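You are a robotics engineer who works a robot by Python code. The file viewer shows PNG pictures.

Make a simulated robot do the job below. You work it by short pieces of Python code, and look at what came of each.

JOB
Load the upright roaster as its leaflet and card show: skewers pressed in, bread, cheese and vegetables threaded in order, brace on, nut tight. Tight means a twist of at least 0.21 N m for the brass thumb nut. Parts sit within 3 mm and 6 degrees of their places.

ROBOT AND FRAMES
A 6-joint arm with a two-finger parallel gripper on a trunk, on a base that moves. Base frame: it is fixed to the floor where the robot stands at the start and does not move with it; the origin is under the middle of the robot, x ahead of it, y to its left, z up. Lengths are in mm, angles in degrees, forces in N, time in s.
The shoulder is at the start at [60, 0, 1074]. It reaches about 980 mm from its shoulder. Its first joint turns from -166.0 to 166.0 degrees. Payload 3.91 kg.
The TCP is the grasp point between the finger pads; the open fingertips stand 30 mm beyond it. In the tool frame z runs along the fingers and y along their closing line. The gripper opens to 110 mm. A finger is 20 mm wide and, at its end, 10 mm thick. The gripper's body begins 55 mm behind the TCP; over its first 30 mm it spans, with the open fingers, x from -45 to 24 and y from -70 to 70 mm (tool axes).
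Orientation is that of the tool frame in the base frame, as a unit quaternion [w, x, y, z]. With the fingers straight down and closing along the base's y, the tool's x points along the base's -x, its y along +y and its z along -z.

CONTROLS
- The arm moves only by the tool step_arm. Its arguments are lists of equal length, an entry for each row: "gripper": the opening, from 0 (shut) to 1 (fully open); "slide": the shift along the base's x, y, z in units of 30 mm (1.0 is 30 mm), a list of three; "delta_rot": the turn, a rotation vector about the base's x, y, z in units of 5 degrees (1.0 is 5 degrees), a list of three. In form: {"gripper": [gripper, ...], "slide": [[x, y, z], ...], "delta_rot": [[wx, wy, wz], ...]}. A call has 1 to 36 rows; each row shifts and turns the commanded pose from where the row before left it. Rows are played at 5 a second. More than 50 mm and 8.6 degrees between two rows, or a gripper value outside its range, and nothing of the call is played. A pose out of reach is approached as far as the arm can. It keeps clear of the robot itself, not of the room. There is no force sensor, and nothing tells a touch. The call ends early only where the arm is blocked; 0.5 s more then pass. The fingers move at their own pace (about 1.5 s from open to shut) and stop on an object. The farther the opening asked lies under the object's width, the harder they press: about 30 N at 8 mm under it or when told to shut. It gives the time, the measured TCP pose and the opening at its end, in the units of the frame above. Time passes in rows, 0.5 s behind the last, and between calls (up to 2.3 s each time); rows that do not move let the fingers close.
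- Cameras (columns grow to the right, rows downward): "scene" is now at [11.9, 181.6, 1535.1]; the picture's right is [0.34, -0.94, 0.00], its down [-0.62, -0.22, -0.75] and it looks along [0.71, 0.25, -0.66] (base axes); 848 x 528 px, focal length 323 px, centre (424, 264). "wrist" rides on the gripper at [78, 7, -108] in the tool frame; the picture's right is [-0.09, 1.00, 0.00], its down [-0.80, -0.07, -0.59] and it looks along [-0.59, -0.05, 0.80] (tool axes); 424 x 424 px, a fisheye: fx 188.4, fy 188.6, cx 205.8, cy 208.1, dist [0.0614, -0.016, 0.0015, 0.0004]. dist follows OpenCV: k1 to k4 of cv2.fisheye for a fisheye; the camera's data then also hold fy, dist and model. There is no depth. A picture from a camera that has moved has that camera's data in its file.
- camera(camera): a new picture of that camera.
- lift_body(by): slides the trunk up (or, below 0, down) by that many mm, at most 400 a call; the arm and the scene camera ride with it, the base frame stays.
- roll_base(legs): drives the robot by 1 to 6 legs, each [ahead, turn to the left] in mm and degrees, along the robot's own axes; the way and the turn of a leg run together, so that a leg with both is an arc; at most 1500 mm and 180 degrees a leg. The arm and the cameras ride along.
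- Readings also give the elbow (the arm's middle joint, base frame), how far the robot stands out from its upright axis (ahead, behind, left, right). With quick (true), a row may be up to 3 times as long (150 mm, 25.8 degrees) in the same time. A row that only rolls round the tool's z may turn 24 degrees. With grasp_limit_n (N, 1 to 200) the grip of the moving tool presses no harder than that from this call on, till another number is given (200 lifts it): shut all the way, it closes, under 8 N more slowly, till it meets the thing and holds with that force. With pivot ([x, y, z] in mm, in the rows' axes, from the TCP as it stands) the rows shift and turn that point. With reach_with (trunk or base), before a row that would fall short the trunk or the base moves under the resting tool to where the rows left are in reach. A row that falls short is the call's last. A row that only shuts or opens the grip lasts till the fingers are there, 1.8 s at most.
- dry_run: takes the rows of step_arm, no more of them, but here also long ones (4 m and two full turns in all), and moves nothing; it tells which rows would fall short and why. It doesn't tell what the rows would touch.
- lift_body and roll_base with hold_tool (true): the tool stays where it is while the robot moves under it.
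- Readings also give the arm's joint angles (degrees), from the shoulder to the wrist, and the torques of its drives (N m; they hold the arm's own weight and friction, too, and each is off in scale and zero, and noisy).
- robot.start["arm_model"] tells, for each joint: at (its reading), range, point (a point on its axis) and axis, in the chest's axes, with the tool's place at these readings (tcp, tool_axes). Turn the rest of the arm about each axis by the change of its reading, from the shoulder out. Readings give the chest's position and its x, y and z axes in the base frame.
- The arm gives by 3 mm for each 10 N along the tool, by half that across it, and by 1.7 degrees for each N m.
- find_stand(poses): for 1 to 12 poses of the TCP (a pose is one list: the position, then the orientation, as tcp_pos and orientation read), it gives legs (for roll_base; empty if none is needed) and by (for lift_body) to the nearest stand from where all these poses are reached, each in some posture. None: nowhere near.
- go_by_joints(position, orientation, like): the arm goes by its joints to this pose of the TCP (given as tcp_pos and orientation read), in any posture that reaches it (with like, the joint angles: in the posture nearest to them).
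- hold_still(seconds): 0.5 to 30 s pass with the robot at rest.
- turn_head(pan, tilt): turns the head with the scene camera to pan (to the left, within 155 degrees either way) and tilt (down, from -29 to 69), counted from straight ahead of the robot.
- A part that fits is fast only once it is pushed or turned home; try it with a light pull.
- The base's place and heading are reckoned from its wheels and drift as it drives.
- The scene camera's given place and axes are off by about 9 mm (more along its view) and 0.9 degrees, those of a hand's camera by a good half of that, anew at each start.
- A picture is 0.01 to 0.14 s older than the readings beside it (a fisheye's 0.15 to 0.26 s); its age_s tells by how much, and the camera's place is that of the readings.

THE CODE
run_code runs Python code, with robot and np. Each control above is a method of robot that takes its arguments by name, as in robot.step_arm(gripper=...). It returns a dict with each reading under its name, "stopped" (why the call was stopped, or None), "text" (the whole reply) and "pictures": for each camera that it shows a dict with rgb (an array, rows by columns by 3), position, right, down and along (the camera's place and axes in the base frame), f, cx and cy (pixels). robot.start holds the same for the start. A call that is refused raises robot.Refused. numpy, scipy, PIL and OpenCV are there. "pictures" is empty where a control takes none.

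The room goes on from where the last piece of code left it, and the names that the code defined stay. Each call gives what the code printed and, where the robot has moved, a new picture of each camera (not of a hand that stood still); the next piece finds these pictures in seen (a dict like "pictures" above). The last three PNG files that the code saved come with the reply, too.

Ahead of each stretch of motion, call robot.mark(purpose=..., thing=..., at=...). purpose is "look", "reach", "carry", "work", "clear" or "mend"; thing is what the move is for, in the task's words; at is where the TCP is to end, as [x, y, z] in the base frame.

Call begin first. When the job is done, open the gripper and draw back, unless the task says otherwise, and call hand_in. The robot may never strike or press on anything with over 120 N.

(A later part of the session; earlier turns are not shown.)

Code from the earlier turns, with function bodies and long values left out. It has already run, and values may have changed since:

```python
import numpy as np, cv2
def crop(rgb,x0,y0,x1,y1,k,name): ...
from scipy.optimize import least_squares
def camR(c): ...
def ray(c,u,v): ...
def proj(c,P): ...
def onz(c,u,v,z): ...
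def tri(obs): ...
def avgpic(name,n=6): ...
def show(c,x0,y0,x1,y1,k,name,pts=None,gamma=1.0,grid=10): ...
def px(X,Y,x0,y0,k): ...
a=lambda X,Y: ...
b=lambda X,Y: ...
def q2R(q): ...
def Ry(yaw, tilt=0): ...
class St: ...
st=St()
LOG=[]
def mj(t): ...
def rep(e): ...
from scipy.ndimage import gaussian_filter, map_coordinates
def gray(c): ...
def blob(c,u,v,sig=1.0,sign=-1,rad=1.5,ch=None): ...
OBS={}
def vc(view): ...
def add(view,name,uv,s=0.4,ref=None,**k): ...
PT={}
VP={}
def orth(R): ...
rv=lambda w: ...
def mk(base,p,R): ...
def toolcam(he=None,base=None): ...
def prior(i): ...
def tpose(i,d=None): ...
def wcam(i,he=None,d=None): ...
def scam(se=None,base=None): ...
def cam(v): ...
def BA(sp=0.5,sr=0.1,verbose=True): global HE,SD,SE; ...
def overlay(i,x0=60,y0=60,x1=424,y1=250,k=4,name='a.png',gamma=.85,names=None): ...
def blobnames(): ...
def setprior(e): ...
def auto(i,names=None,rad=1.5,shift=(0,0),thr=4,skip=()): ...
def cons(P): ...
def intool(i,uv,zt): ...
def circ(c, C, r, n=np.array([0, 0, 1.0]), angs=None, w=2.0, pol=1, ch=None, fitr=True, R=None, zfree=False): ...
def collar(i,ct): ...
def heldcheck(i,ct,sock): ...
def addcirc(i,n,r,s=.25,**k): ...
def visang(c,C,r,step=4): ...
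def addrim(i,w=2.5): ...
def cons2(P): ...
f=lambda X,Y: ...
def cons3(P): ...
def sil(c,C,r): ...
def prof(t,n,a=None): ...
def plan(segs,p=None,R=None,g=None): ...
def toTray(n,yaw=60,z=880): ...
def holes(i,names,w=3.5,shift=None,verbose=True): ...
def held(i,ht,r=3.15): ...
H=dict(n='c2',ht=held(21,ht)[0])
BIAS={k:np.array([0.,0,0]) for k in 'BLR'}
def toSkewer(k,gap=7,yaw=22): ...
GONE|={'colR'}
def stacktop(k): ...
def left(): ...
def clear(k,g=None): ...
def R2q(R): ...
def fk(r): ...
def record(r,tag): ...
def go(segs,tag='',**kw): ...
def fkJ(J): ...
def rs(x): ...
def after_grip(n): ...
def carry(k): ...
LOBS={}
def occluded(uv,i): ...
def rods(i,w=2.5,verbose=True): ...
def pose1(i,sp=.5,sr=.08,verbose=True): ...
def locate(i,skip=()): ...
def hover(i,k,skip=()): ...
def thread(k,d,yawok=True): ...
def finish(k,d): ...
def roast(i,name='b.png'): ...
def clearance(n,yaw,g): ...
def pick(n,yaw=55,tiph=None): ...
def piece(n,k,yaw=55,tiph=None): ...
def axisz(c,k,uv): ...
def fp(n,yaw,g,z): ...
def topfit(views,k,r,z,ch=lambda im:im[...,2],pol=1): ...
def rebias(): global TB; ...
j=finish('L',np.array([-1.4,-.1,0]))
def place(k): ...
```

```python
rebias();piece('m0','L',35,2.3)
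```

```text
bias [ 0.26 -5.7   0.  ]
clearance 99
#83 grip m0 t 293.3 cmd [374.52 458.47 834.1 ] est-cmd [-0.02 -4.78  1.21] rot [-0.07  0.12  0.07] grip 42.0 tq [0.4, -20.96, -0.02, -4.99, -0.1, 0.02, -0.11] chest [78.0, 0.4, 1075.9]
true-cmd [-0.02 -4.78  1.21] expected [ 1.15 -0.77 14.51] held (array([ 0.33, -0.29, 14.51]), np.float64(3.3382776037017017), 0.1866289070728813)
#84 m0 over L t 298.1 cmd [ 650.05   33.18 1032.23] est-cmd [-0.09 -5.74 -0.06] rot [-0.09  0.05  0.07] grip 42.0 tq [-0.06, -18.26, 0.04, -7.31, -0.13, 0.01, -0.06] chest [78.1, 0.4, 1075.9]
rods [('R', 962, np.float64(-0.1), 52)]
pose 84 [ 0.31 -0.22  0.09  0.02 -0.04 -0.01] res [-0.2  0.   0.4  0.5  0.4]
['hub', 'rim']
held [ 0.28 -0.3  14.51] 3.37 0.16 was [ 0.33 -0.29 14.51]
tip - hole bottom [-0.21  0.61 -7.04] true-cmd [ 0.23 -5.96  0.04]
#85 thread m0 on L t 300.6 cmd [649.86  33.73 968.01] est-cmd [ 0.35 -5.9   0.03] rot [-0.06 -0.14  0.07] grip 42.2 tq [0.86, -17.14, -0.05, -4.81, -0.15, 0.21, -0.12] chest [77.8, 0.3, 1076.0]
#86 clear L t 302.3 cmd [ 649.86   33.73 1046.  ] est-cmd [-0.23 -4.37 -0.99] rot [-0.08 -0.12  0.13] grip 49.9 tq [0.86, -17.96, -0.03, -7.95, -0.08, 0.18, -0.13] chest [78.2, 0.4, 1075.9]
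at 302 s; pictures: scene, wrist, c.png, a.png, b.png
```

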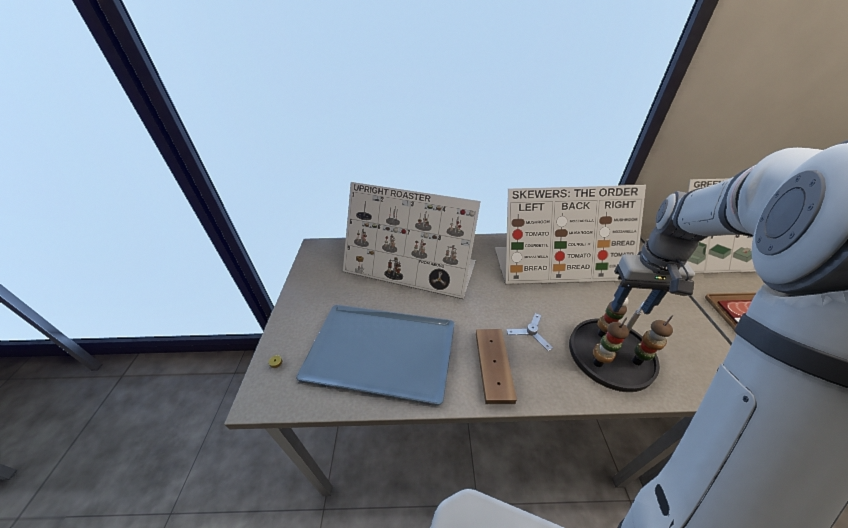

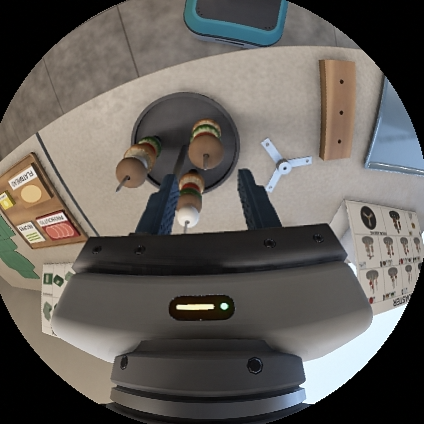

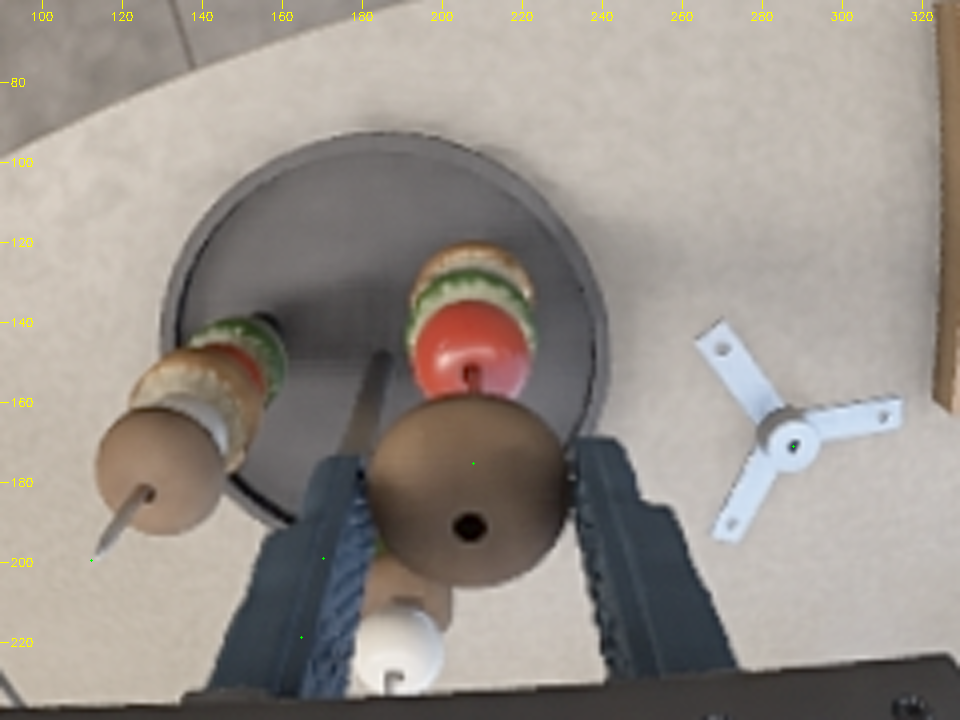

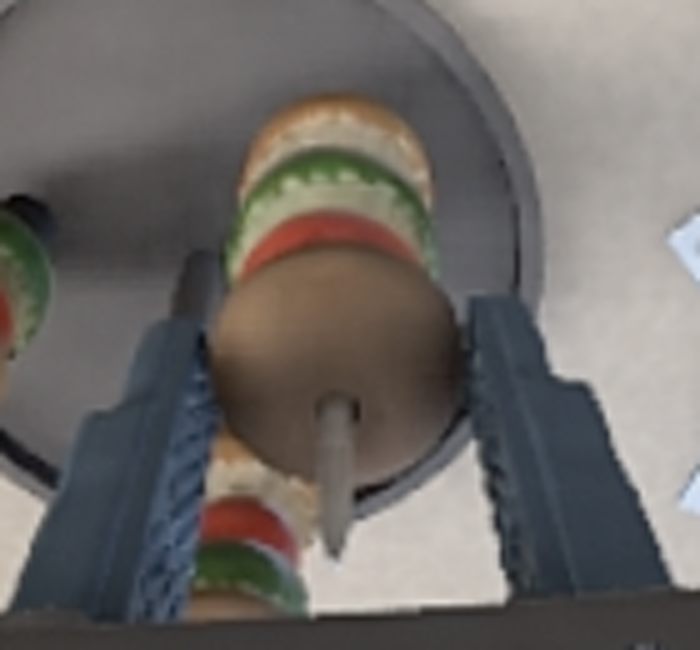

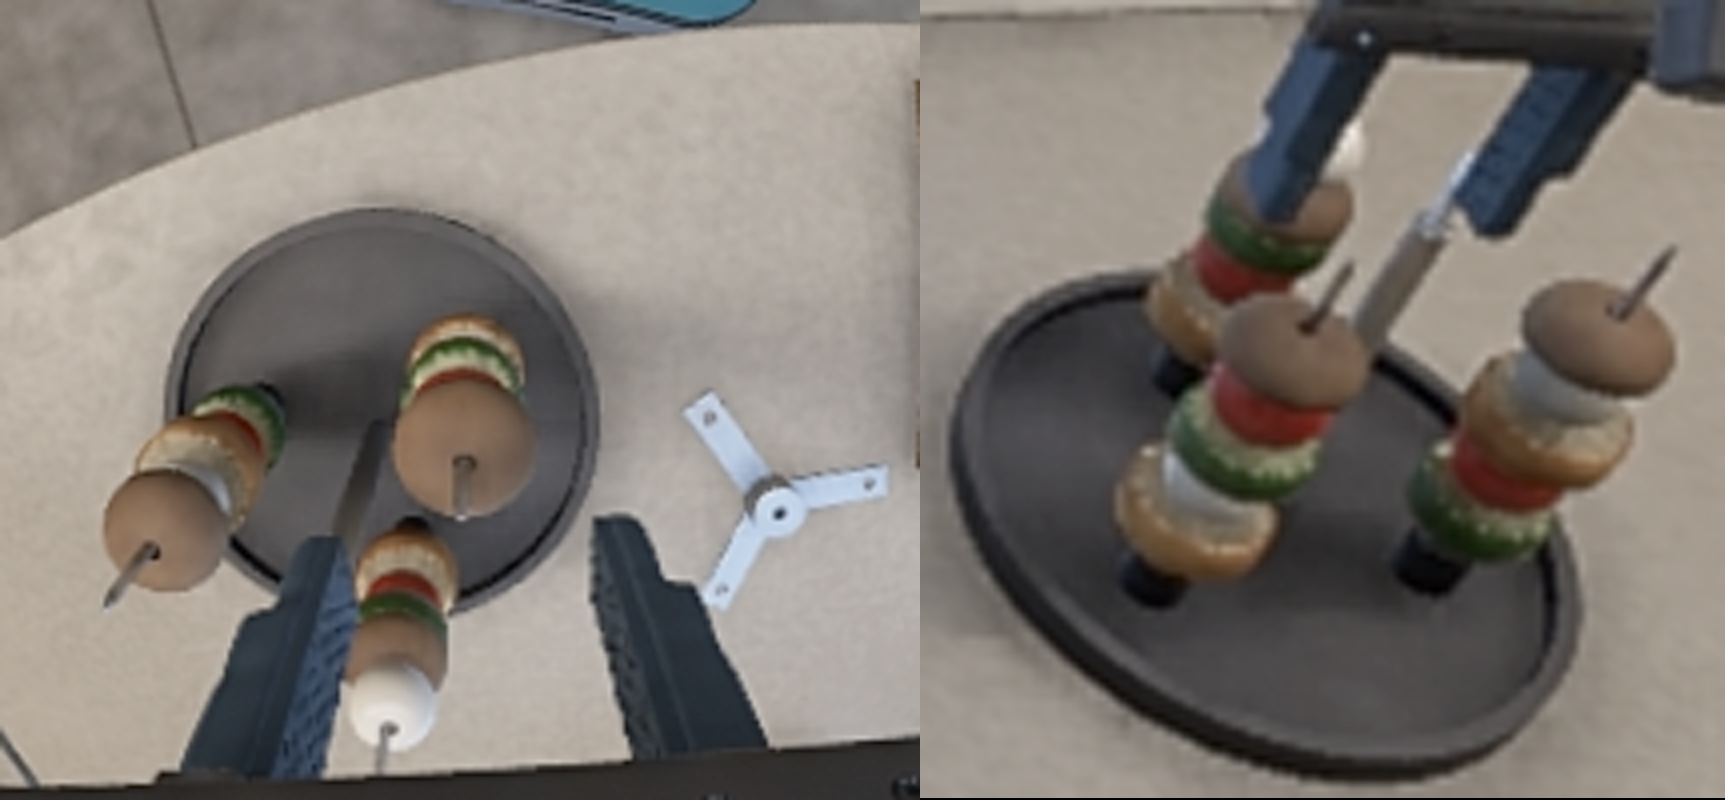

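```python
ang=lambda v:np.degrees(np.arctan2(v[1],v[0]))
aS=np.mean([(ang(PT['tip'+k]-PT['psh'])-o)%360 for k,o in zip('BLR',(0,120,240))])
aB=np.mean([(ang(PT[k]-PT['hub'])-o+180)%360-180 for k,o in zip(('armB','armhole','armR'),(0,120,240))]);print(aS,aB,PT['hub'],PT['armB'])
for k in '123': PT['h'+k+'_']=np.r_[PT['col'+k][:2],819.3]
for i in (16,19,22,35,37,47,50,60,62,72,84):
    for k in '123':
        n='h'+k+'_';c=cam(i);uv=proj(c,PT[n])
        if np.hypot(uv[0]-206,uv[1]-208)<205:
            u,z=blob(c,*uv,sig=1.5,rad=2.5,ch=0)
            if z>15: OBS[(i,n)]=u+(.25,)
for k in '123':
    n='h'+k+'_';ob=[(cam(v),o[0],o[1]) for (v,m),o in OBS.items() if m==n];P,res=tri(ob);print(n,P,PT[n],res)
rebias()
YB=aB-aS+26
robot.mark(purpose='reach',thing='brace',at=[674,201,832])
t=PT['hub']-BIAS['B']
e=go([dict(p=[t[0],t[1],1046],R=Ry(YB),g=40,n=8),dict(p=[t[0],t[1],868],n=8,t0=4)],'above brace')
i=len(LOG)-1
overlay(i,110,90,310,240,6,'a.png',gamma=1)
```

```text
31.798957220742253 0.7682796157373085 [673.55 201.19 815.28] [731.49 202.07 799.18]
h1_ [466.51 232.52 810.79] [468.47 227.34 819.3 ] [0.17, 0.71, 0.91, 0.2, 0.36, 0.2, 0.54, 0.78, 0.24, 0.53]
h2_ [520.57 258.8  815.53] [521.14 257.11 819.3 ] [0.24, 0.49, 0.25, 0.8, 0.3, 0.32, 0.18, 0.3, 0.52, 0.22, 0.73]
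h3_ [573.21 287.93 815.95] [573.46 286.51 819.3 ] [0.28, 0.37, 0.4, 0.79, 0.46, 0.35, 0.24, 0.37, 0.75, 0.15, 0.46]
bias [ 0.01 -5.34 -0.  ]
#87 above brace t 305.1 cmd [673.73 206.23 868.  ] est-cmd [ 0.36 -6.34 -0.56] rot [ 0.11 -0.05  0.22] grip 40.5 tq [0.56, -23.39, -0.04, -6.38, -0.08, 0.02, -0.12] chest [78.2, 0.5, 1075.9]
at 305 s; pictures: scene, wrist, a.png
```

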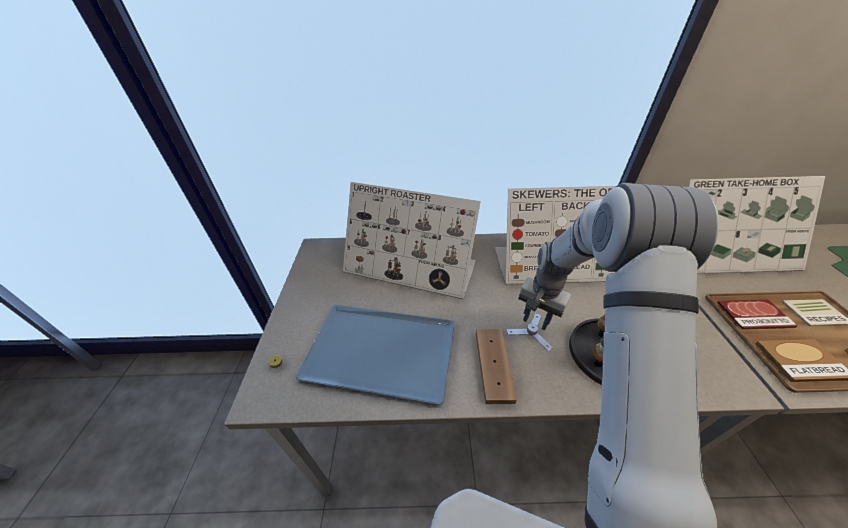

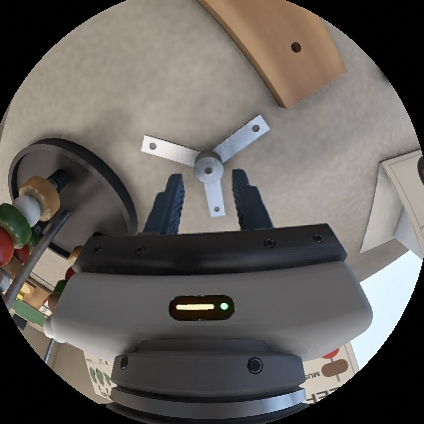

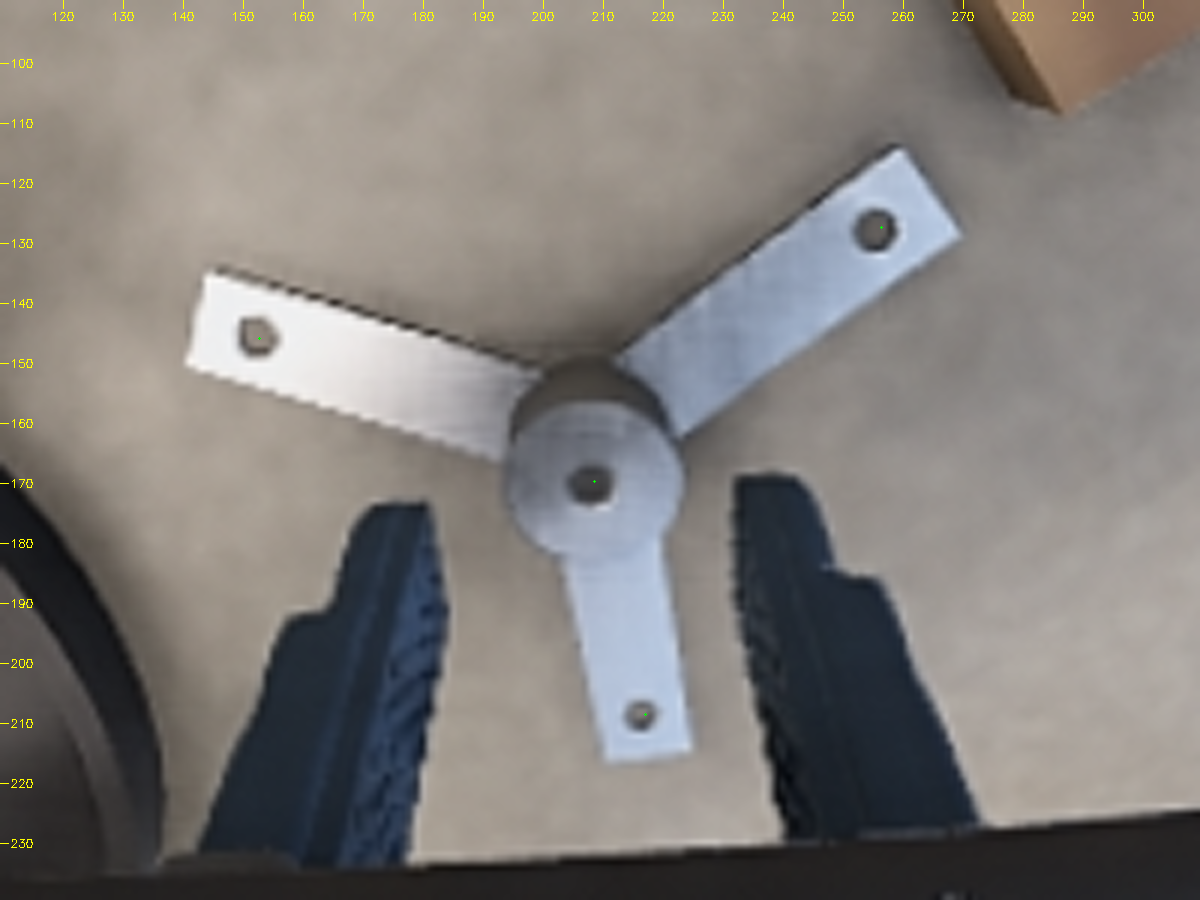

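```python
c=cam(87)
for n,r in(('hub',3.5),('armB',3.5),('armhole',3.5),('armR',3.5)):
    C,r_,rms=circ(c,PT[n],r,pol=-1,w=2.2);print(n,C-PT[n],r_,rms);OBS[(87,n)]=tuple(proj(c,C))+(.3,)
pose1(87,1,.12);c=cam(87)
print('hub rim',circ(c,PT['hub'],14,pol=0,w=2.5),PT['hub'])
p,R=tpose(87);d=PT['hub']-p;print(p,d)
e=go([dict(d=[d[0],d[1],832.5-p[2]],g=36,n=5),dict(g=0,n=1),dict(n=2)],'grip brace',grasp_limit_n=20)
i=len(LOG)-1
overlay(i,110,90,310,240,6,'a.png',gamma=1)
```

```text
hub [ 0.55 -0.62  0.  ] 3.443219682243115 0.19883335952491096
armB [ 0.02 -1.13  0.  ] 3.4090731626351047 0.2170662293427415
armhole [ 0.41 -1.04  0.  ] 3.515697381216995 0.09634366316855619
armR [-0.35 -0.21  0.  ] 3.433039650036175 0.18273264818202894
pose 87 [-0.42  0.76  0.55  0.    0.01  0.09] res [-0.6 -1.1  0.9 -0.1  0.7 -0.2 -0.5  2. ]
hub rim (array([673.72, 201.8 , 815.28]), np.float64(13.714204057932237), 0.27746880848548283) [673.55 201.19 815.28]
[673.68 200.65 867.98] [ -0.13   0.54 -52.7 ]
#88 grip brace t 308.0 cmd [673.61 206.77 832.52] est-cmd [ 0.81 -6.01  1.1 ] rot [0.03 0.09 0.21] grip 27.0 tq [0.14, -22.06, -0.11, -5.37, -0.13, -0.23, 0.04] chest [77.9, 0.3, 1075.9]
at 308 s; pictures: scene, wrist, a.png
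```

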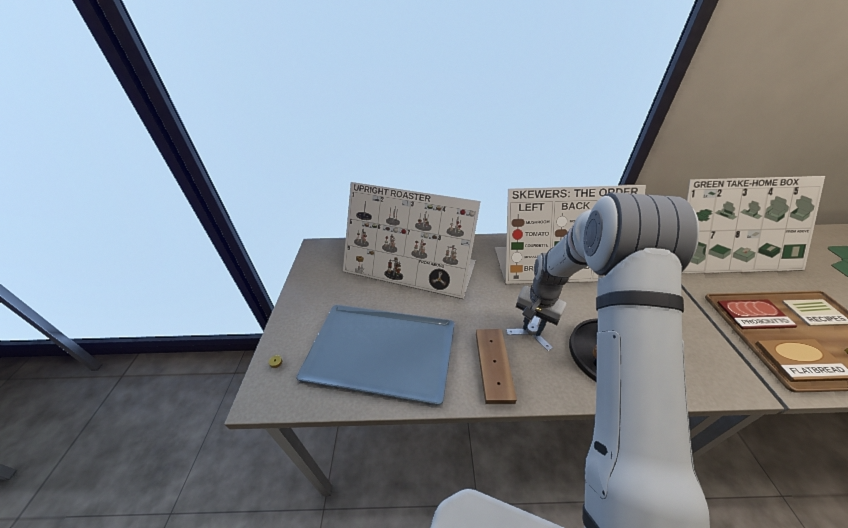

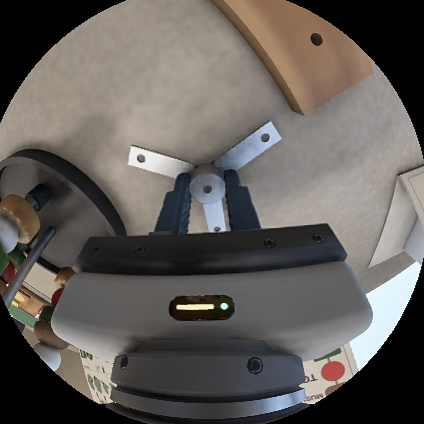

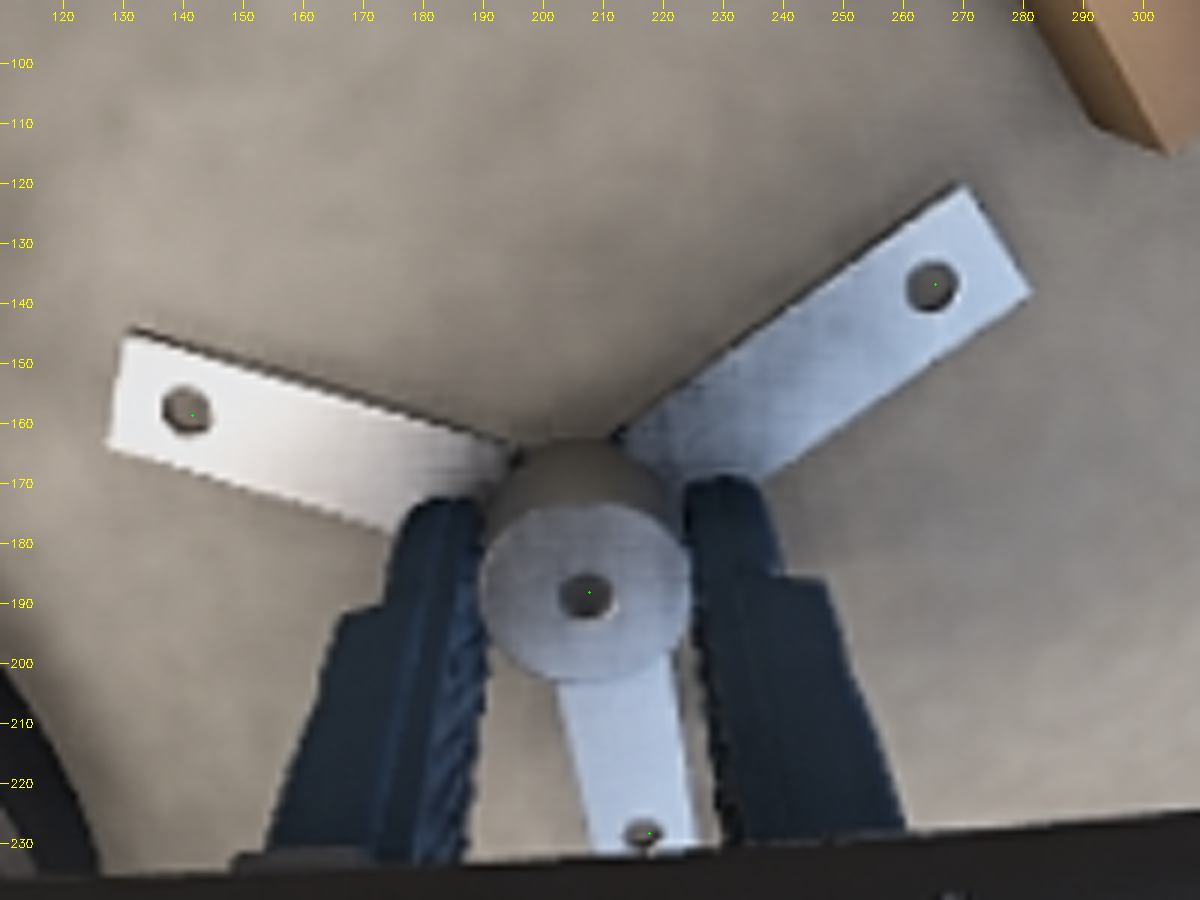

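```python
RS=np.mean([np.linalg.norm((PT['tip'+k]-PT['psh'])[:2]) for k in 'BLR']);print(RS)
def bpts(x,h):
    R=rv([x[4],x[5],0])@rv([0,0,x[3]])
    M=np.array([[0,0,-h]]+[[RS*np.cos(a),RS*np.sin(a),0] for a in np.radians([0,120,240])]+[[0,0,2.]])
    return x[:3]+M@R.T
def bfit(i,x0,h,tiltsig=.3,fith=False):
    tc=toolcam(base=LOG[i]['W']);P=bpts(x0,h);U=[];S=[]
    for j in range(4):
        kw=dict(angs=np.arange(-110,111,6)) if j==2 else {}
        C,r,rms=circ(tc,P[j],3.5,pol=0 if i!=88 else -1,w=2,R=np.eye(3),fitr=j!=2,**kw);U.append(proj(tc,C));S.append(max(.15,rms)*(2 if j==2 else 1));print('  ',j,C,round(r,2),round(rms,2))
    C,r,rms=circ(tc,P[0],13.7,pol=0,w=2,R=np.eye(3),angs=np.r_[-50:51:5,130:231:5]);print('  hub rim',C,round(r,2),round(rms,2))
    U=np.array(U);S=np.array(S)
    f=lambda y:np.r_[((proj(tc,bpts(y[:6],y[6])[:4])-U)/S[:,None]).ravel(),(y[4:6]-x0[4:6])/tiltsig,(y[6]-h)/(1 if fith else .01),(y[2]-x0[2])/.7]
    s=least_squares(f,np.r_[x0,h]);print('fit',s.x,s.fun.round(1));return s.x[:6],s.x[6]
p,R=tpose(88);q=R.T@(PT['armhole']-p);print(q,R.T@(PT['armB']-p),R.T@(PT['hub']-p))
x0=np.array([0,-.3,q[2],ang(q),0,0])
BX,BH=bfit(88,x0,16.1,.15,True);BX,BH=bfit(88,BX,BH,.15,True)
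print(bpts(BX,BH))
im=LOG[86]['S']['rgb'];show(im,430,225,480,270,16,'b.png',grid=0)
```

```text
58.272975370618816
[34.59 47.83 34.28] [-56.82   6.08  34.34] [ 0.87  0.35 18.34]
   0 [ 0.29 -0.23 18.18] 3.49 0.17
   1 [34.3  47.27 34.28] 3.52 0.15
   2 [-56.97   4.96  34.28] 3.5 0.21
   3 [ 25.47 -53.06  34.28] 3.6 0.16
  hub rim [ 0.3  -0.01 18.18] 13.9 0.31
fit [ 0.76 -0.29 34.53 54.95  0.04  0.   17.06] [-0.7 -0.2  0.5 -0.1 -0.3  0.1  0.3  0.4  0.3  0.   1.   0.4]
   0 [ 0.71 -0.19 17.47] 3.47 0.17
   1 [34.22 47.35 34.56] 3.53 0.16
   2 [-57.22   4.95  34.54] 3.5 0.21
   3 [ 25.4  -53.15  34.49] 3.6 0.16
  hub rim [ 0.72  0.01 17.47] 13.83 0.3
fit [ 0.76 -0.29 34.59 54.96  0.08  0.   17.17] [-0.6 -0.   0.4 -0.2 -0.3  0.   0.4  0.2  0.3  0.   0.1  0.1]
[[  0.76  -0.27  17.41]
 [ 34.22  47.42  34.65]
 [-57.29   4.83  34.6 ]
 [ 25.35 -53.12  34.51]
 [  0.76  -0.29  36.59]]
at 308 s; pictures: b.png
```

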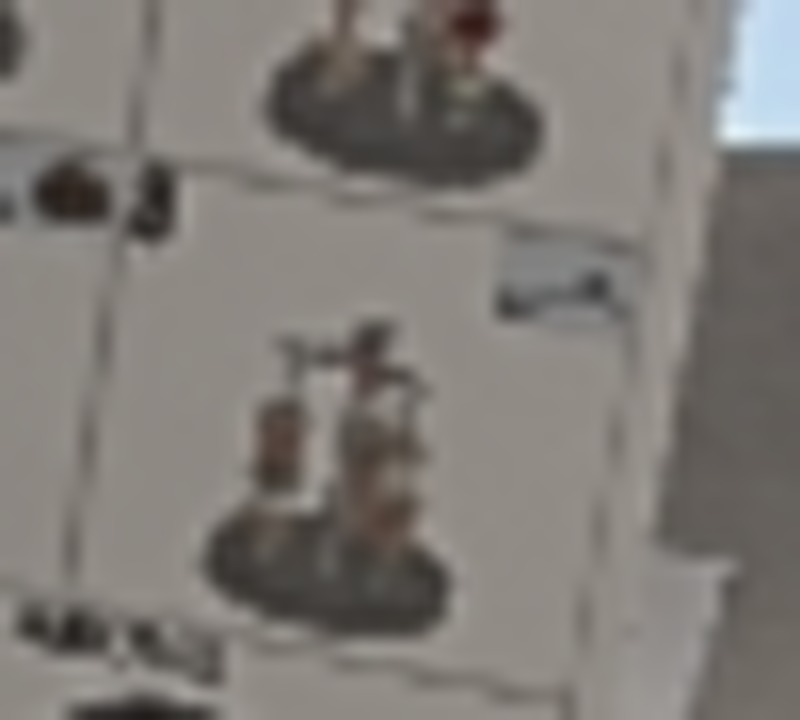

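```python
GONE|={'hub','armB','armR','armhole'}
for k in '23':
    n='h'+k+'_';PT[n]=tri([(cam(v),o[0],o[1]) for (v,m),o in OBS.items() if m==n])[0]
PT['h1_']=tri([(cam(v),o[0],o[1]) for (v,m),o in OBS.items() if m=='h1_'])[0]
rebias();YS=aS+120-180+BX[3];R=Ry(YS);print(YS)
t=PT['ptop']-R@(BX[:3]*[1,1,0])-BIAS['B'];t[2]=PT['ptop'][2]+7+37
segs=[dict(p=[st.p[0],st.p[1],1056],n=10),dict(p=[t[0],t[1],1056],R=R,n=9,t0=6),dict(p=t,n=3,ov=1)]
print(np.array(plan(segs)[1]))
robot.mark(purpose='carry',thing='brace onto the post and skewer tips',at=[701,0,1004])
e=go(segs,'brace over post');i=len(LOG)-1
overlay(i,110,70,310,240,6,'a.png',gamma=.8,names=['tipL','tipR','tipB','ptop','psh','rim'])
show(e['S'],590,255,690,345,10,'b.png',gamma=.8)
```

```text
bias [ 0.31 -5.57 -0.  ]
26.761732642466
[[ 673.61  206.77  832.52]
 [ 673.61  206.77  838.77]
 [ 673.61  206.77  855.76]
 [ 673.61  206.77  880.79]
 [ 673.61  206.77  911.18]
 [ 673.61  206.77  944.26]
 [ 673.61  206.77  977.33]
 [ 674.57  199.88 1007.73]
 [ 677.16  181.42 1032.76]
 [ 680.9   154.69 1049.74]
 [ 685.34  123.   1056.  ]
 [ 690.01   89.65 1056.  ]
 [ 694.45   57.96 1056.  ]
 [ 698.2    31.23 1056.  ]
 [ 700.78   12.77 1056.  ]
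 [ 701.75    5.88 1053.34]
 [ 701.75    5.88 1048.41]
 [ 701.75    5.88 1045.76]]
#89 brace over post t 311.9 cmd [ 701.75    5.88 1045.76] est-cmd [-0.73 -6.29  0.97] rot [ 0.24 -0.08  0.05] grip 27.0 tq [0.23, -21.65, 0.09, -8.29, -0.13, 0.12, -0.05] chest [78.2, 0.4, 1075.9]
at 312 s; pictures: scene, wrist, a.png, b.png
```

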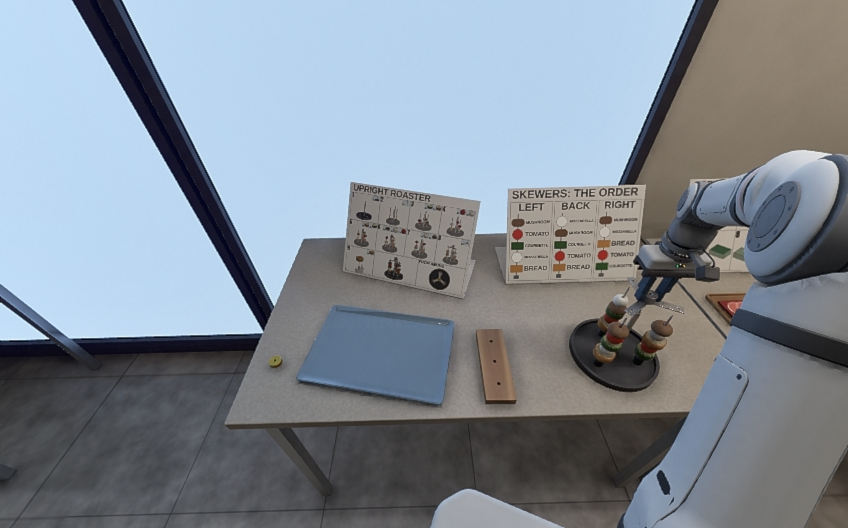

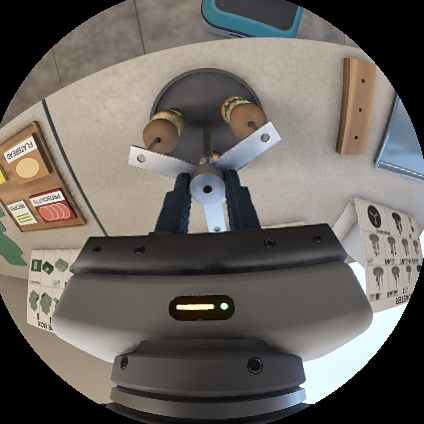

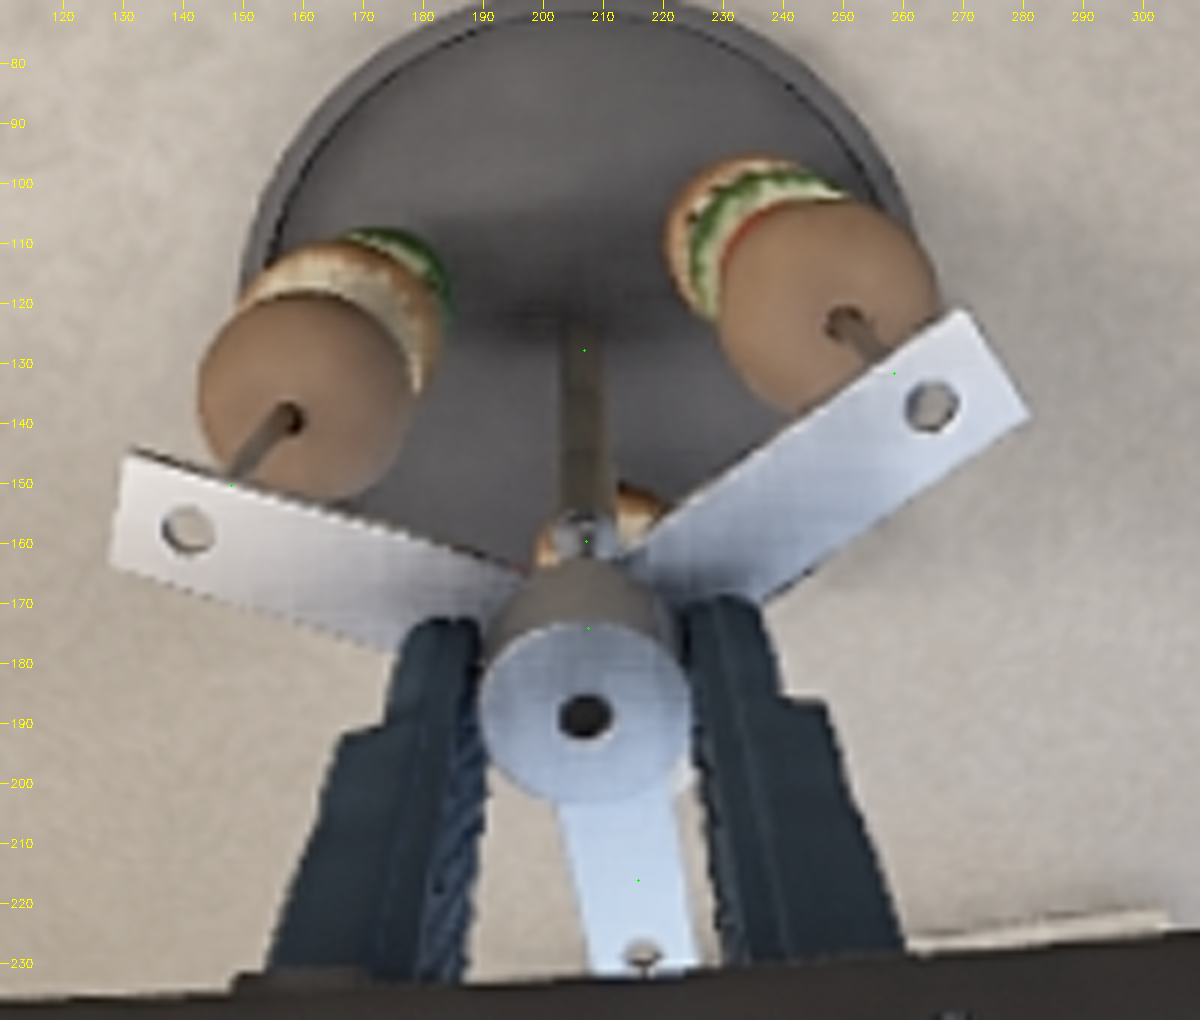

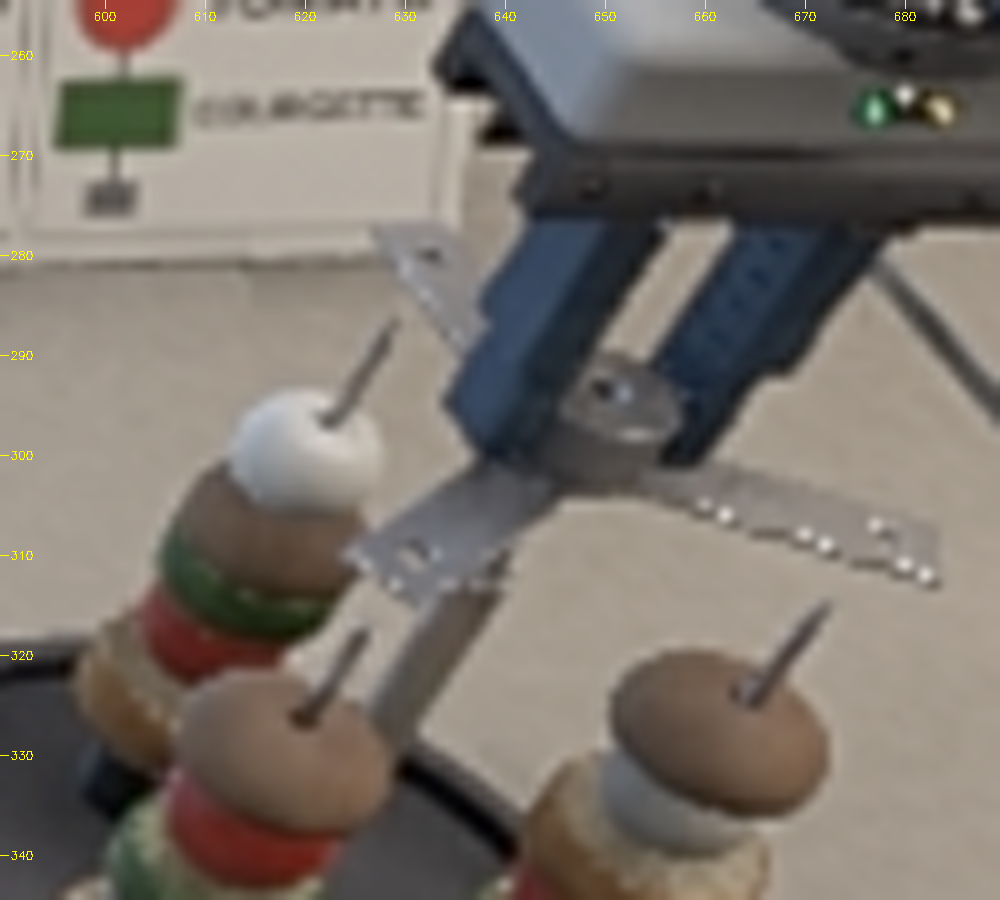

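```python
def rodseg(i,items,w=2.0):
    c=cam(i);im=c['rgb'].astype(float);L=[];out=[]
    for k,T,r,z0,z1 in items:
        P=np.c_[np.tile(T[:2],(14,1)),np.linspace(z0,z1,14)];uv=proj(c,P)
        t=uv[-1]-uv[0];t/=np.linalg.norm(t);n=np.array([-t[1],t[0]])
        e=np.cross(P[7]-c['position'],[0,0,1]);e/=np.linalg.norm(e)
        hw=np.abs((proj(c,P+r*e)-uv)@n);ds=np.arange(-w,w+.01,.1)
        def samp(off):
            Q=uv[None]+n*off[...,None];return np.stack([map_coordinates(im[...,j],[Q[...,1],Q[...,0]],order=1) for j in range(3)],-1)
        sc=1
        for sg in(-1,1):
            o=ds[:,None]+sg*hw[None];sc=sc*np.sqrt(np.linalg.norm(samp(o+.5)-samp(o-.5),axis=-1)).mean(1)
        j=sc.argmax();out.append((k,round(float(ds[j]),1),round(sc[j])))
        if 0<j<len(ds)-1 and sc[j]>8: L.append((P[7],n,uv[7]+n*ds[j],.3))
    LOBS[i]=L;return out
def blockholes(i):
    for k in '123':
        n='h'+k+'_';c=cam(i);uv=proj(c,PT[n])
        if np.hypot(uv[0]-206,uv[1]-208)<205:
            u,z=blob(c,*uv,sig=1.5,rad=2.5,ch=0)
            if z>15: OBS[(i,n)]=u+(.4,)
def loc2(i,items,psh=True):
    for it in range(3):
        blockholes(i);o=rodseg(i,items);c=cam(i)
        if psh:
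            C,r,rms=circ(c,PT['psh'],5.9,angs=np.arange(-50,105,5),fitr=False,w=1.8);OBS[(i,'psh')]=tuple(proj(c,C))+(.4,)
        if it:
            C,r,rms2=circ(c,PT['rim'],96.2,angs=np.arange(-35,85,3),w=1.5,pol=-1,fitr=False);OBS[(i,'rim')]=tuple(proj(c,C))+(.35,)
        pose1(i,1.,.12,it==2)
    print(o,[n for v,n in OBS if v==i])
def boff(i):
    p,R=tpose(i);P=p+bpts(BX,BH)@R.T
    print('post',PT['ptop']-P[4],'L',PT['tipL']-P[1],'B',PT['tipB']-P[2],'R',PT['tipR']-P[3]);return PT['ptop']-P[4]
loc2(89,[('R',PT['tipR'],2,961,981),('L',PT['tipL'],2,961,978),('P',PT['psh'],6,900,930),('P',PT['psh'],6,925,950)])
BX,_=bfit(89,BX,BH,.5);d=boff(89)
```

```text
pose 89 [ 0.57  0.2  -0.12  0.01 -0.06  0.06] res [-0.4 -0.1  0.3 -0.2 -0.  -0.2  1.2 -0.3  0.7  1.4  0.   0.1  0.1  1.1]
[('R', 0.0, 35), ('L', 0.0, 20), ('P', 0.0, 10), ('P', -0.3, 21)] ['h1_', 'h2_', 'h3_', 'psh', 'rim']
   0 [ 0.73 -0.25 17.41] 3.46 0.19
   1 [34.23 47.36 34.65] 3.58 0.18
   2 [-57.51   4.79  34.6 ] 3.5 0.23
   3 [ 25.39 -52.87  34.51] 3.77 0.19
  hub rim [ 0.55 -0.47 17.41] 14.0 0.25
fit [ 0.66 -0.25 34.77 54.94 -0.02 -0.16 17.17] [-0.  -0.5  0.3  0.3  0.2 -0.2 -0.3  0.3 -0.2 -0.3  0.   0.3]
post [ 0.11  0.57 -8.07] L [  0.14   0.55 -21.03] B [  0.15   0.29 -21.32] R [ -0.02   0.41 -20.62]
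at 312 s; pictures: none, as the robot has not moved
```

```python
e=go([dict(d=[.1,.5,-3],n=2),dict(d=[0,0,-20],n=6,ov=1)],'brace onto post');i=len(LOG)-1
BX2,_=bfit(i,BX,BH,.5)
overlay(i,110,70,310,240,6,'a.png',gamma=.8,names=['tipL','tipR','tipB','ptop','psh','rim'])
```

```text
#90 brace onto post t 313.6 cmd [ 701.85    6.38 1022.76] est-cmd [ 0.08 -5.15 -0.05] rot [ 0.24 -0.05  0.06] grip 27.0 tq [-0.02, -20.95, -0.06, -8.34, -0.11, -0.02, -0.06] chest [78.2, 0.4, 1075.9]
   0 [ 0.82 -0.27 17.6 ] 3.58 0.15
   1 [34.1  47.38 34.85] 3.53 0.18
   2 [-57.7    4.89  34.61] 3.5 0.23
   3 [ 25.19 -53.22  34.86] 3.6 0.21
  hub rim [ 0.39 -0.44 17.6 ] 14.09 0.23
fit [ 0.66 -0.31 34.76 54.97  0.09 -0.3  17.17] [-0.   0.6 -0.1 -0.3 -0.2 -0.3  0.3 -0.3  0.2 -0.3 -0.  -0. ]
at 314 s; pictures: scene, wrist, a.png
```

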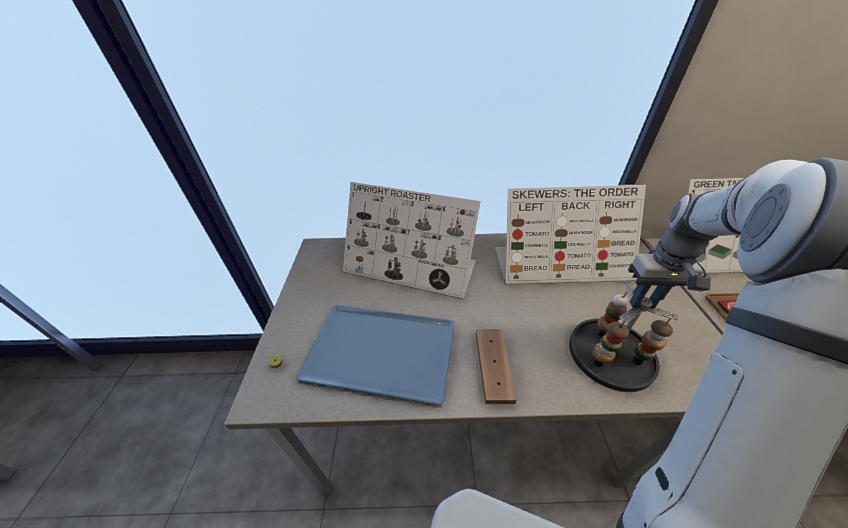

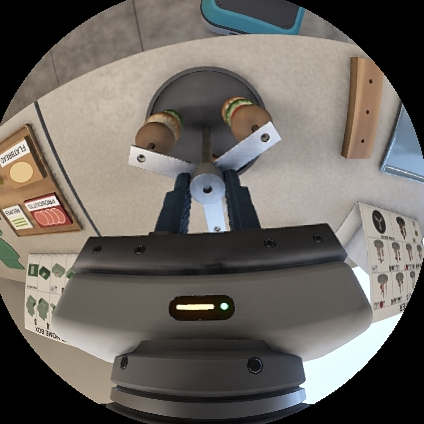

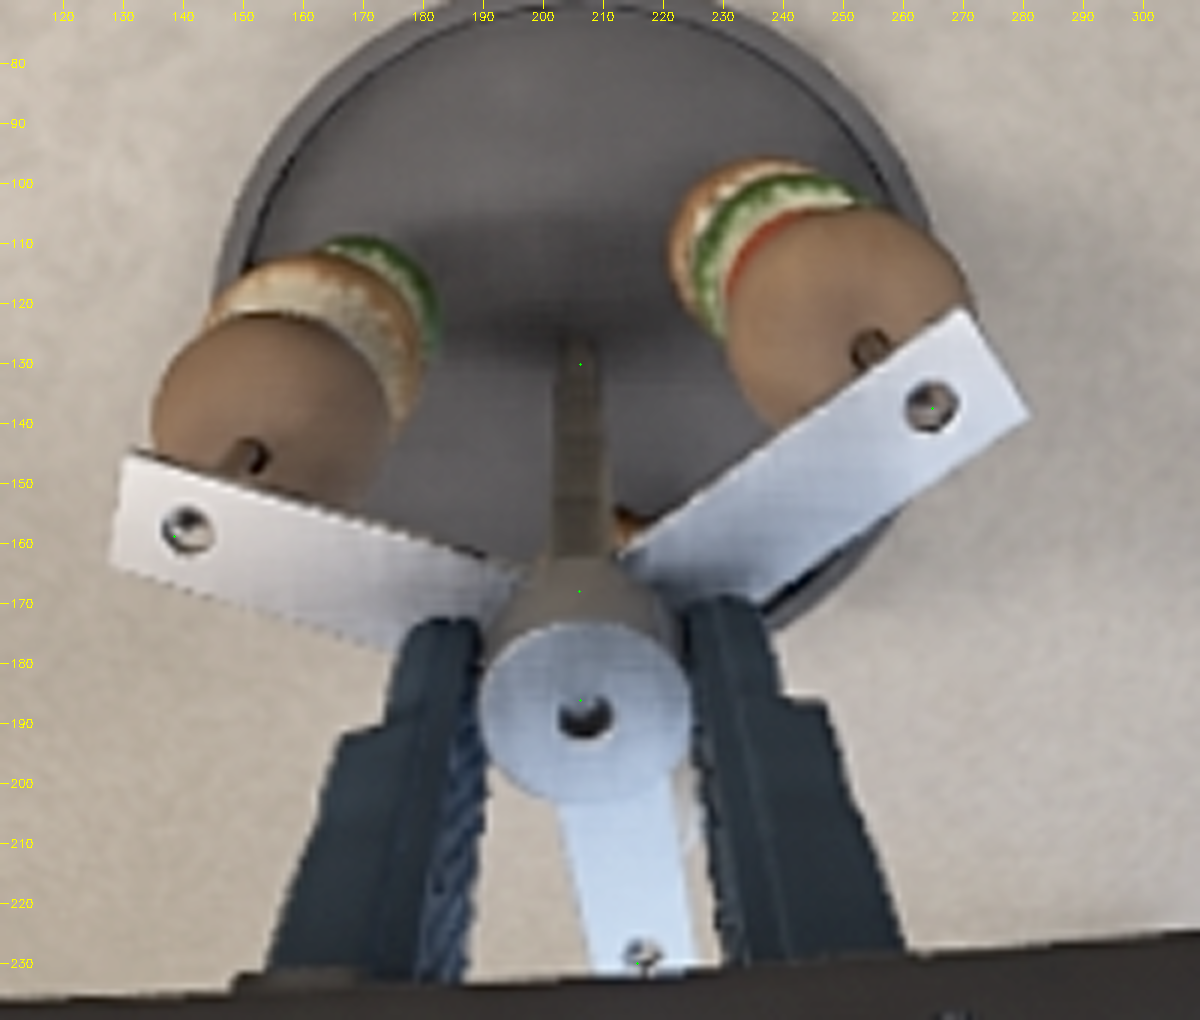

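```python
e=go([dict(p=[st.p[0]-.2,st.p[1]-.3,1001.8],n=5)],'seat brace');i=len(LOG)-1
print(e['pp'],e['r']['tcp_pos'])
overlay(i,110,70,310,240,6,'a.png',gamma=.8,names=['tipL','tipR','tipB','ptop','psh','rim'])
```

```text
#91 seat brace t 314.9 cmd [ 701.65    6.08 1001.8 ] est-cmd [ 0.08 -5.67  3.73] rot [ 0.21 -0.07  0.1 ] grip 27.0 tq [-0.07, -17.44, 0.0, -5.37, -0.17, -0.41, -0.06] chest [77.1, -0.3, 1076.3]
[ 701.73    0.42 1005.53] [702.5, -0.1, 1005.6]
at 315 s; pictures: scene, wrist, a.png
```

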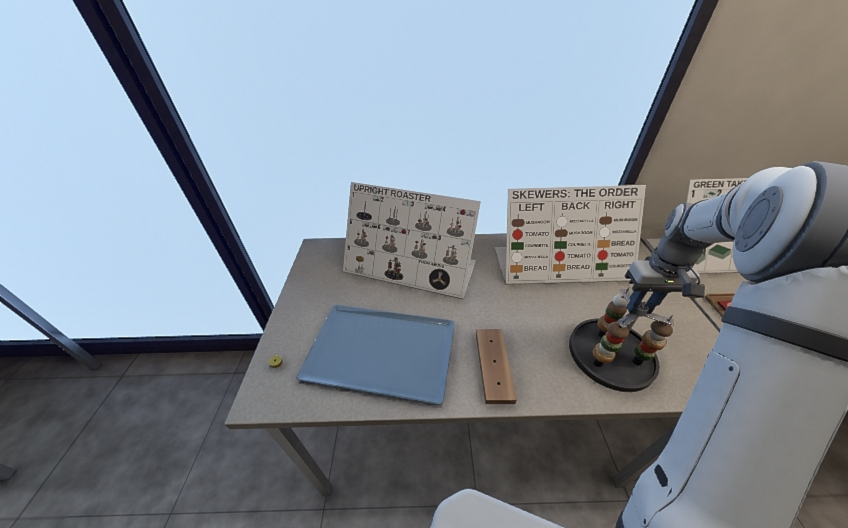

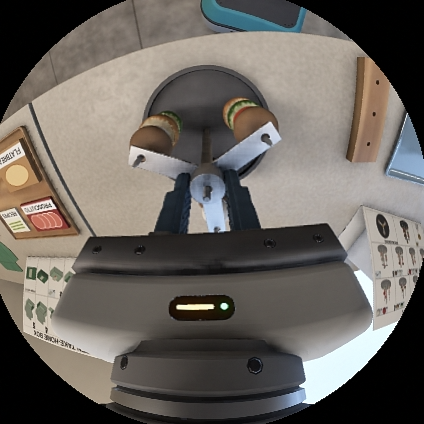

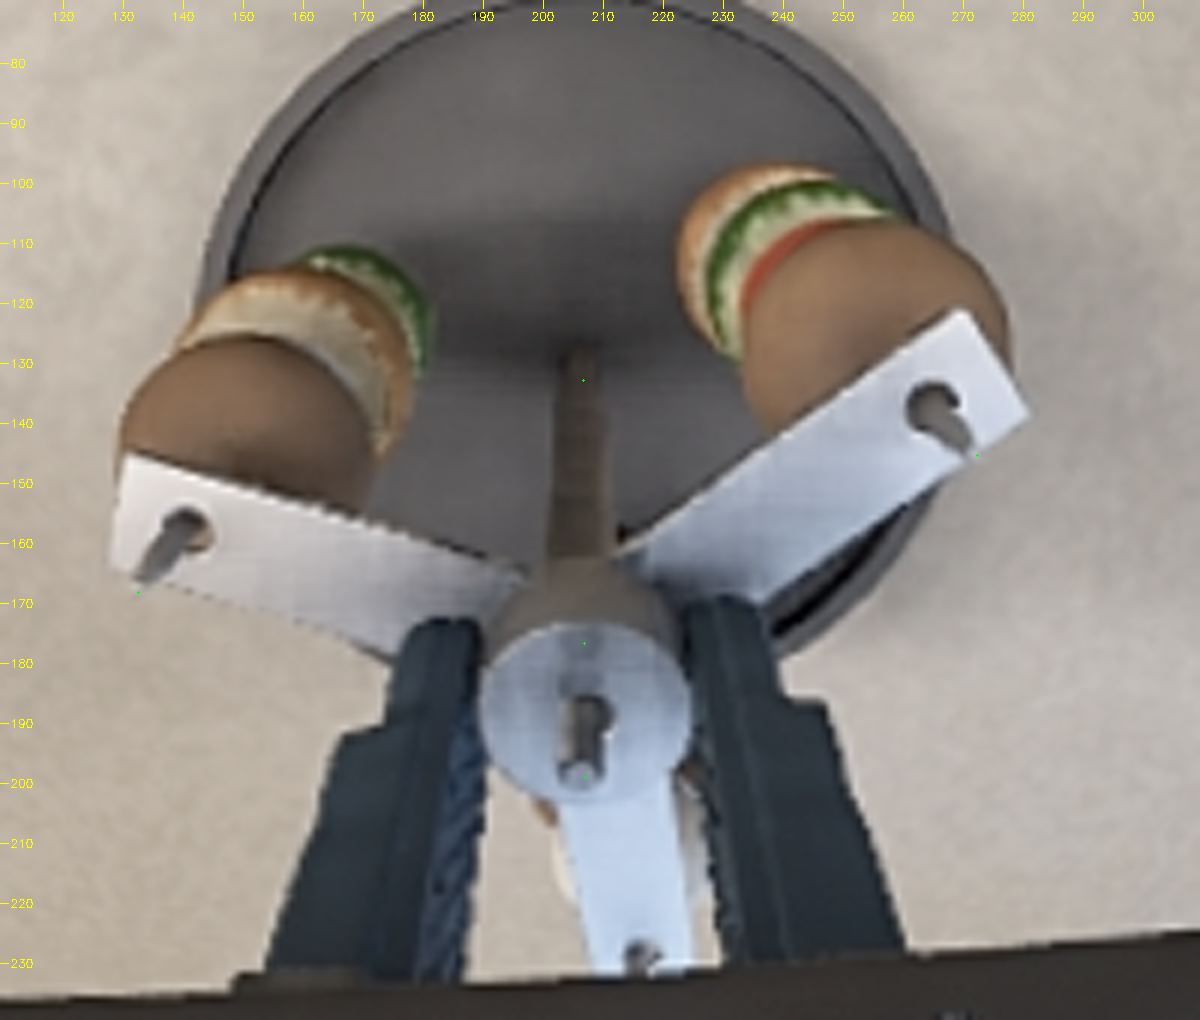

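```python
robot.mark(purpose='clear',thing='brace',at=[701,0,1050])
e=go([dict(d=[0,0,3.5],n=1),dict(g=42,n=1),dict(p=[st.p[0],st.p[1],1052],n=4)],'clear brace');i=len(LOG)-1
overlay(i,110,70,310,240,6,'a.png',gamma=.8,names=['tipL','tipR','tipB','ptop','psh','rim'])
for j in (20,21,26,28,29,71):
    c=cam(j);uv=proj(c,PT['nut'])
    if np.hypot(uv[0]-206,uv[1]-208)>200: continue
    C,r,rms=circ(c,PT['nut'],15,ch=lambda im:im[...,0]-im[...,2],w=2.5);C2,r2,rms2=circ(c,PT['nut'],2.7,pol=-1,ch=lambda im:im[...,0],w=2);print(j,C,round(r,2),round(rms,2),C2,round(r2,2),round(rms2,2))
A=np.radians(np.arange(0,360,12));U=np.c_[np.cos(A),np.sin(A),0*A]
c=cam(71);show(c,295,175,355,235,14,'b.png',pts=proj(c,np.vstack([PT['nut']+15*U,PT['nut']+15*U-[0,0,15]])),grid=10)
```

```text
#92 clear brace t 317.0 cmd [ 701.65    6.08 1052.  ] est-cmd [ 0.32 -6.55 -1.31] rot [ 0.18 -0.09  0.07] grip 42.1 tq [0.48, -20.04, 0.06, -8.14, -0.06, -0.02, -0.12] chest [77.8, -0.6, 1074.6]
20 [253.12 753.94 811.88] 15.36 0.21 [252.69 753.91 811.88] 3.21 0.15
26 [253.05 754.13 811.88] 15.45 0.25 [252.77 754.35 811.88] 3.15 0.15
28 [253.52 753.78 811.88] 15.8 0.26 [253.23 754.1  811.88] 3.04 0.15
29 [253.33 753.91 811.88] 15.5 0.27 [253.16 754.05 811.88] 3.28 0.14
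71 [253.29 754.71 811.88] 15.62 0.21 [253.5  755.39 811.88] 3.0 0.15
at 317 s; pictures: scene, wrist, a.png, b.png
```

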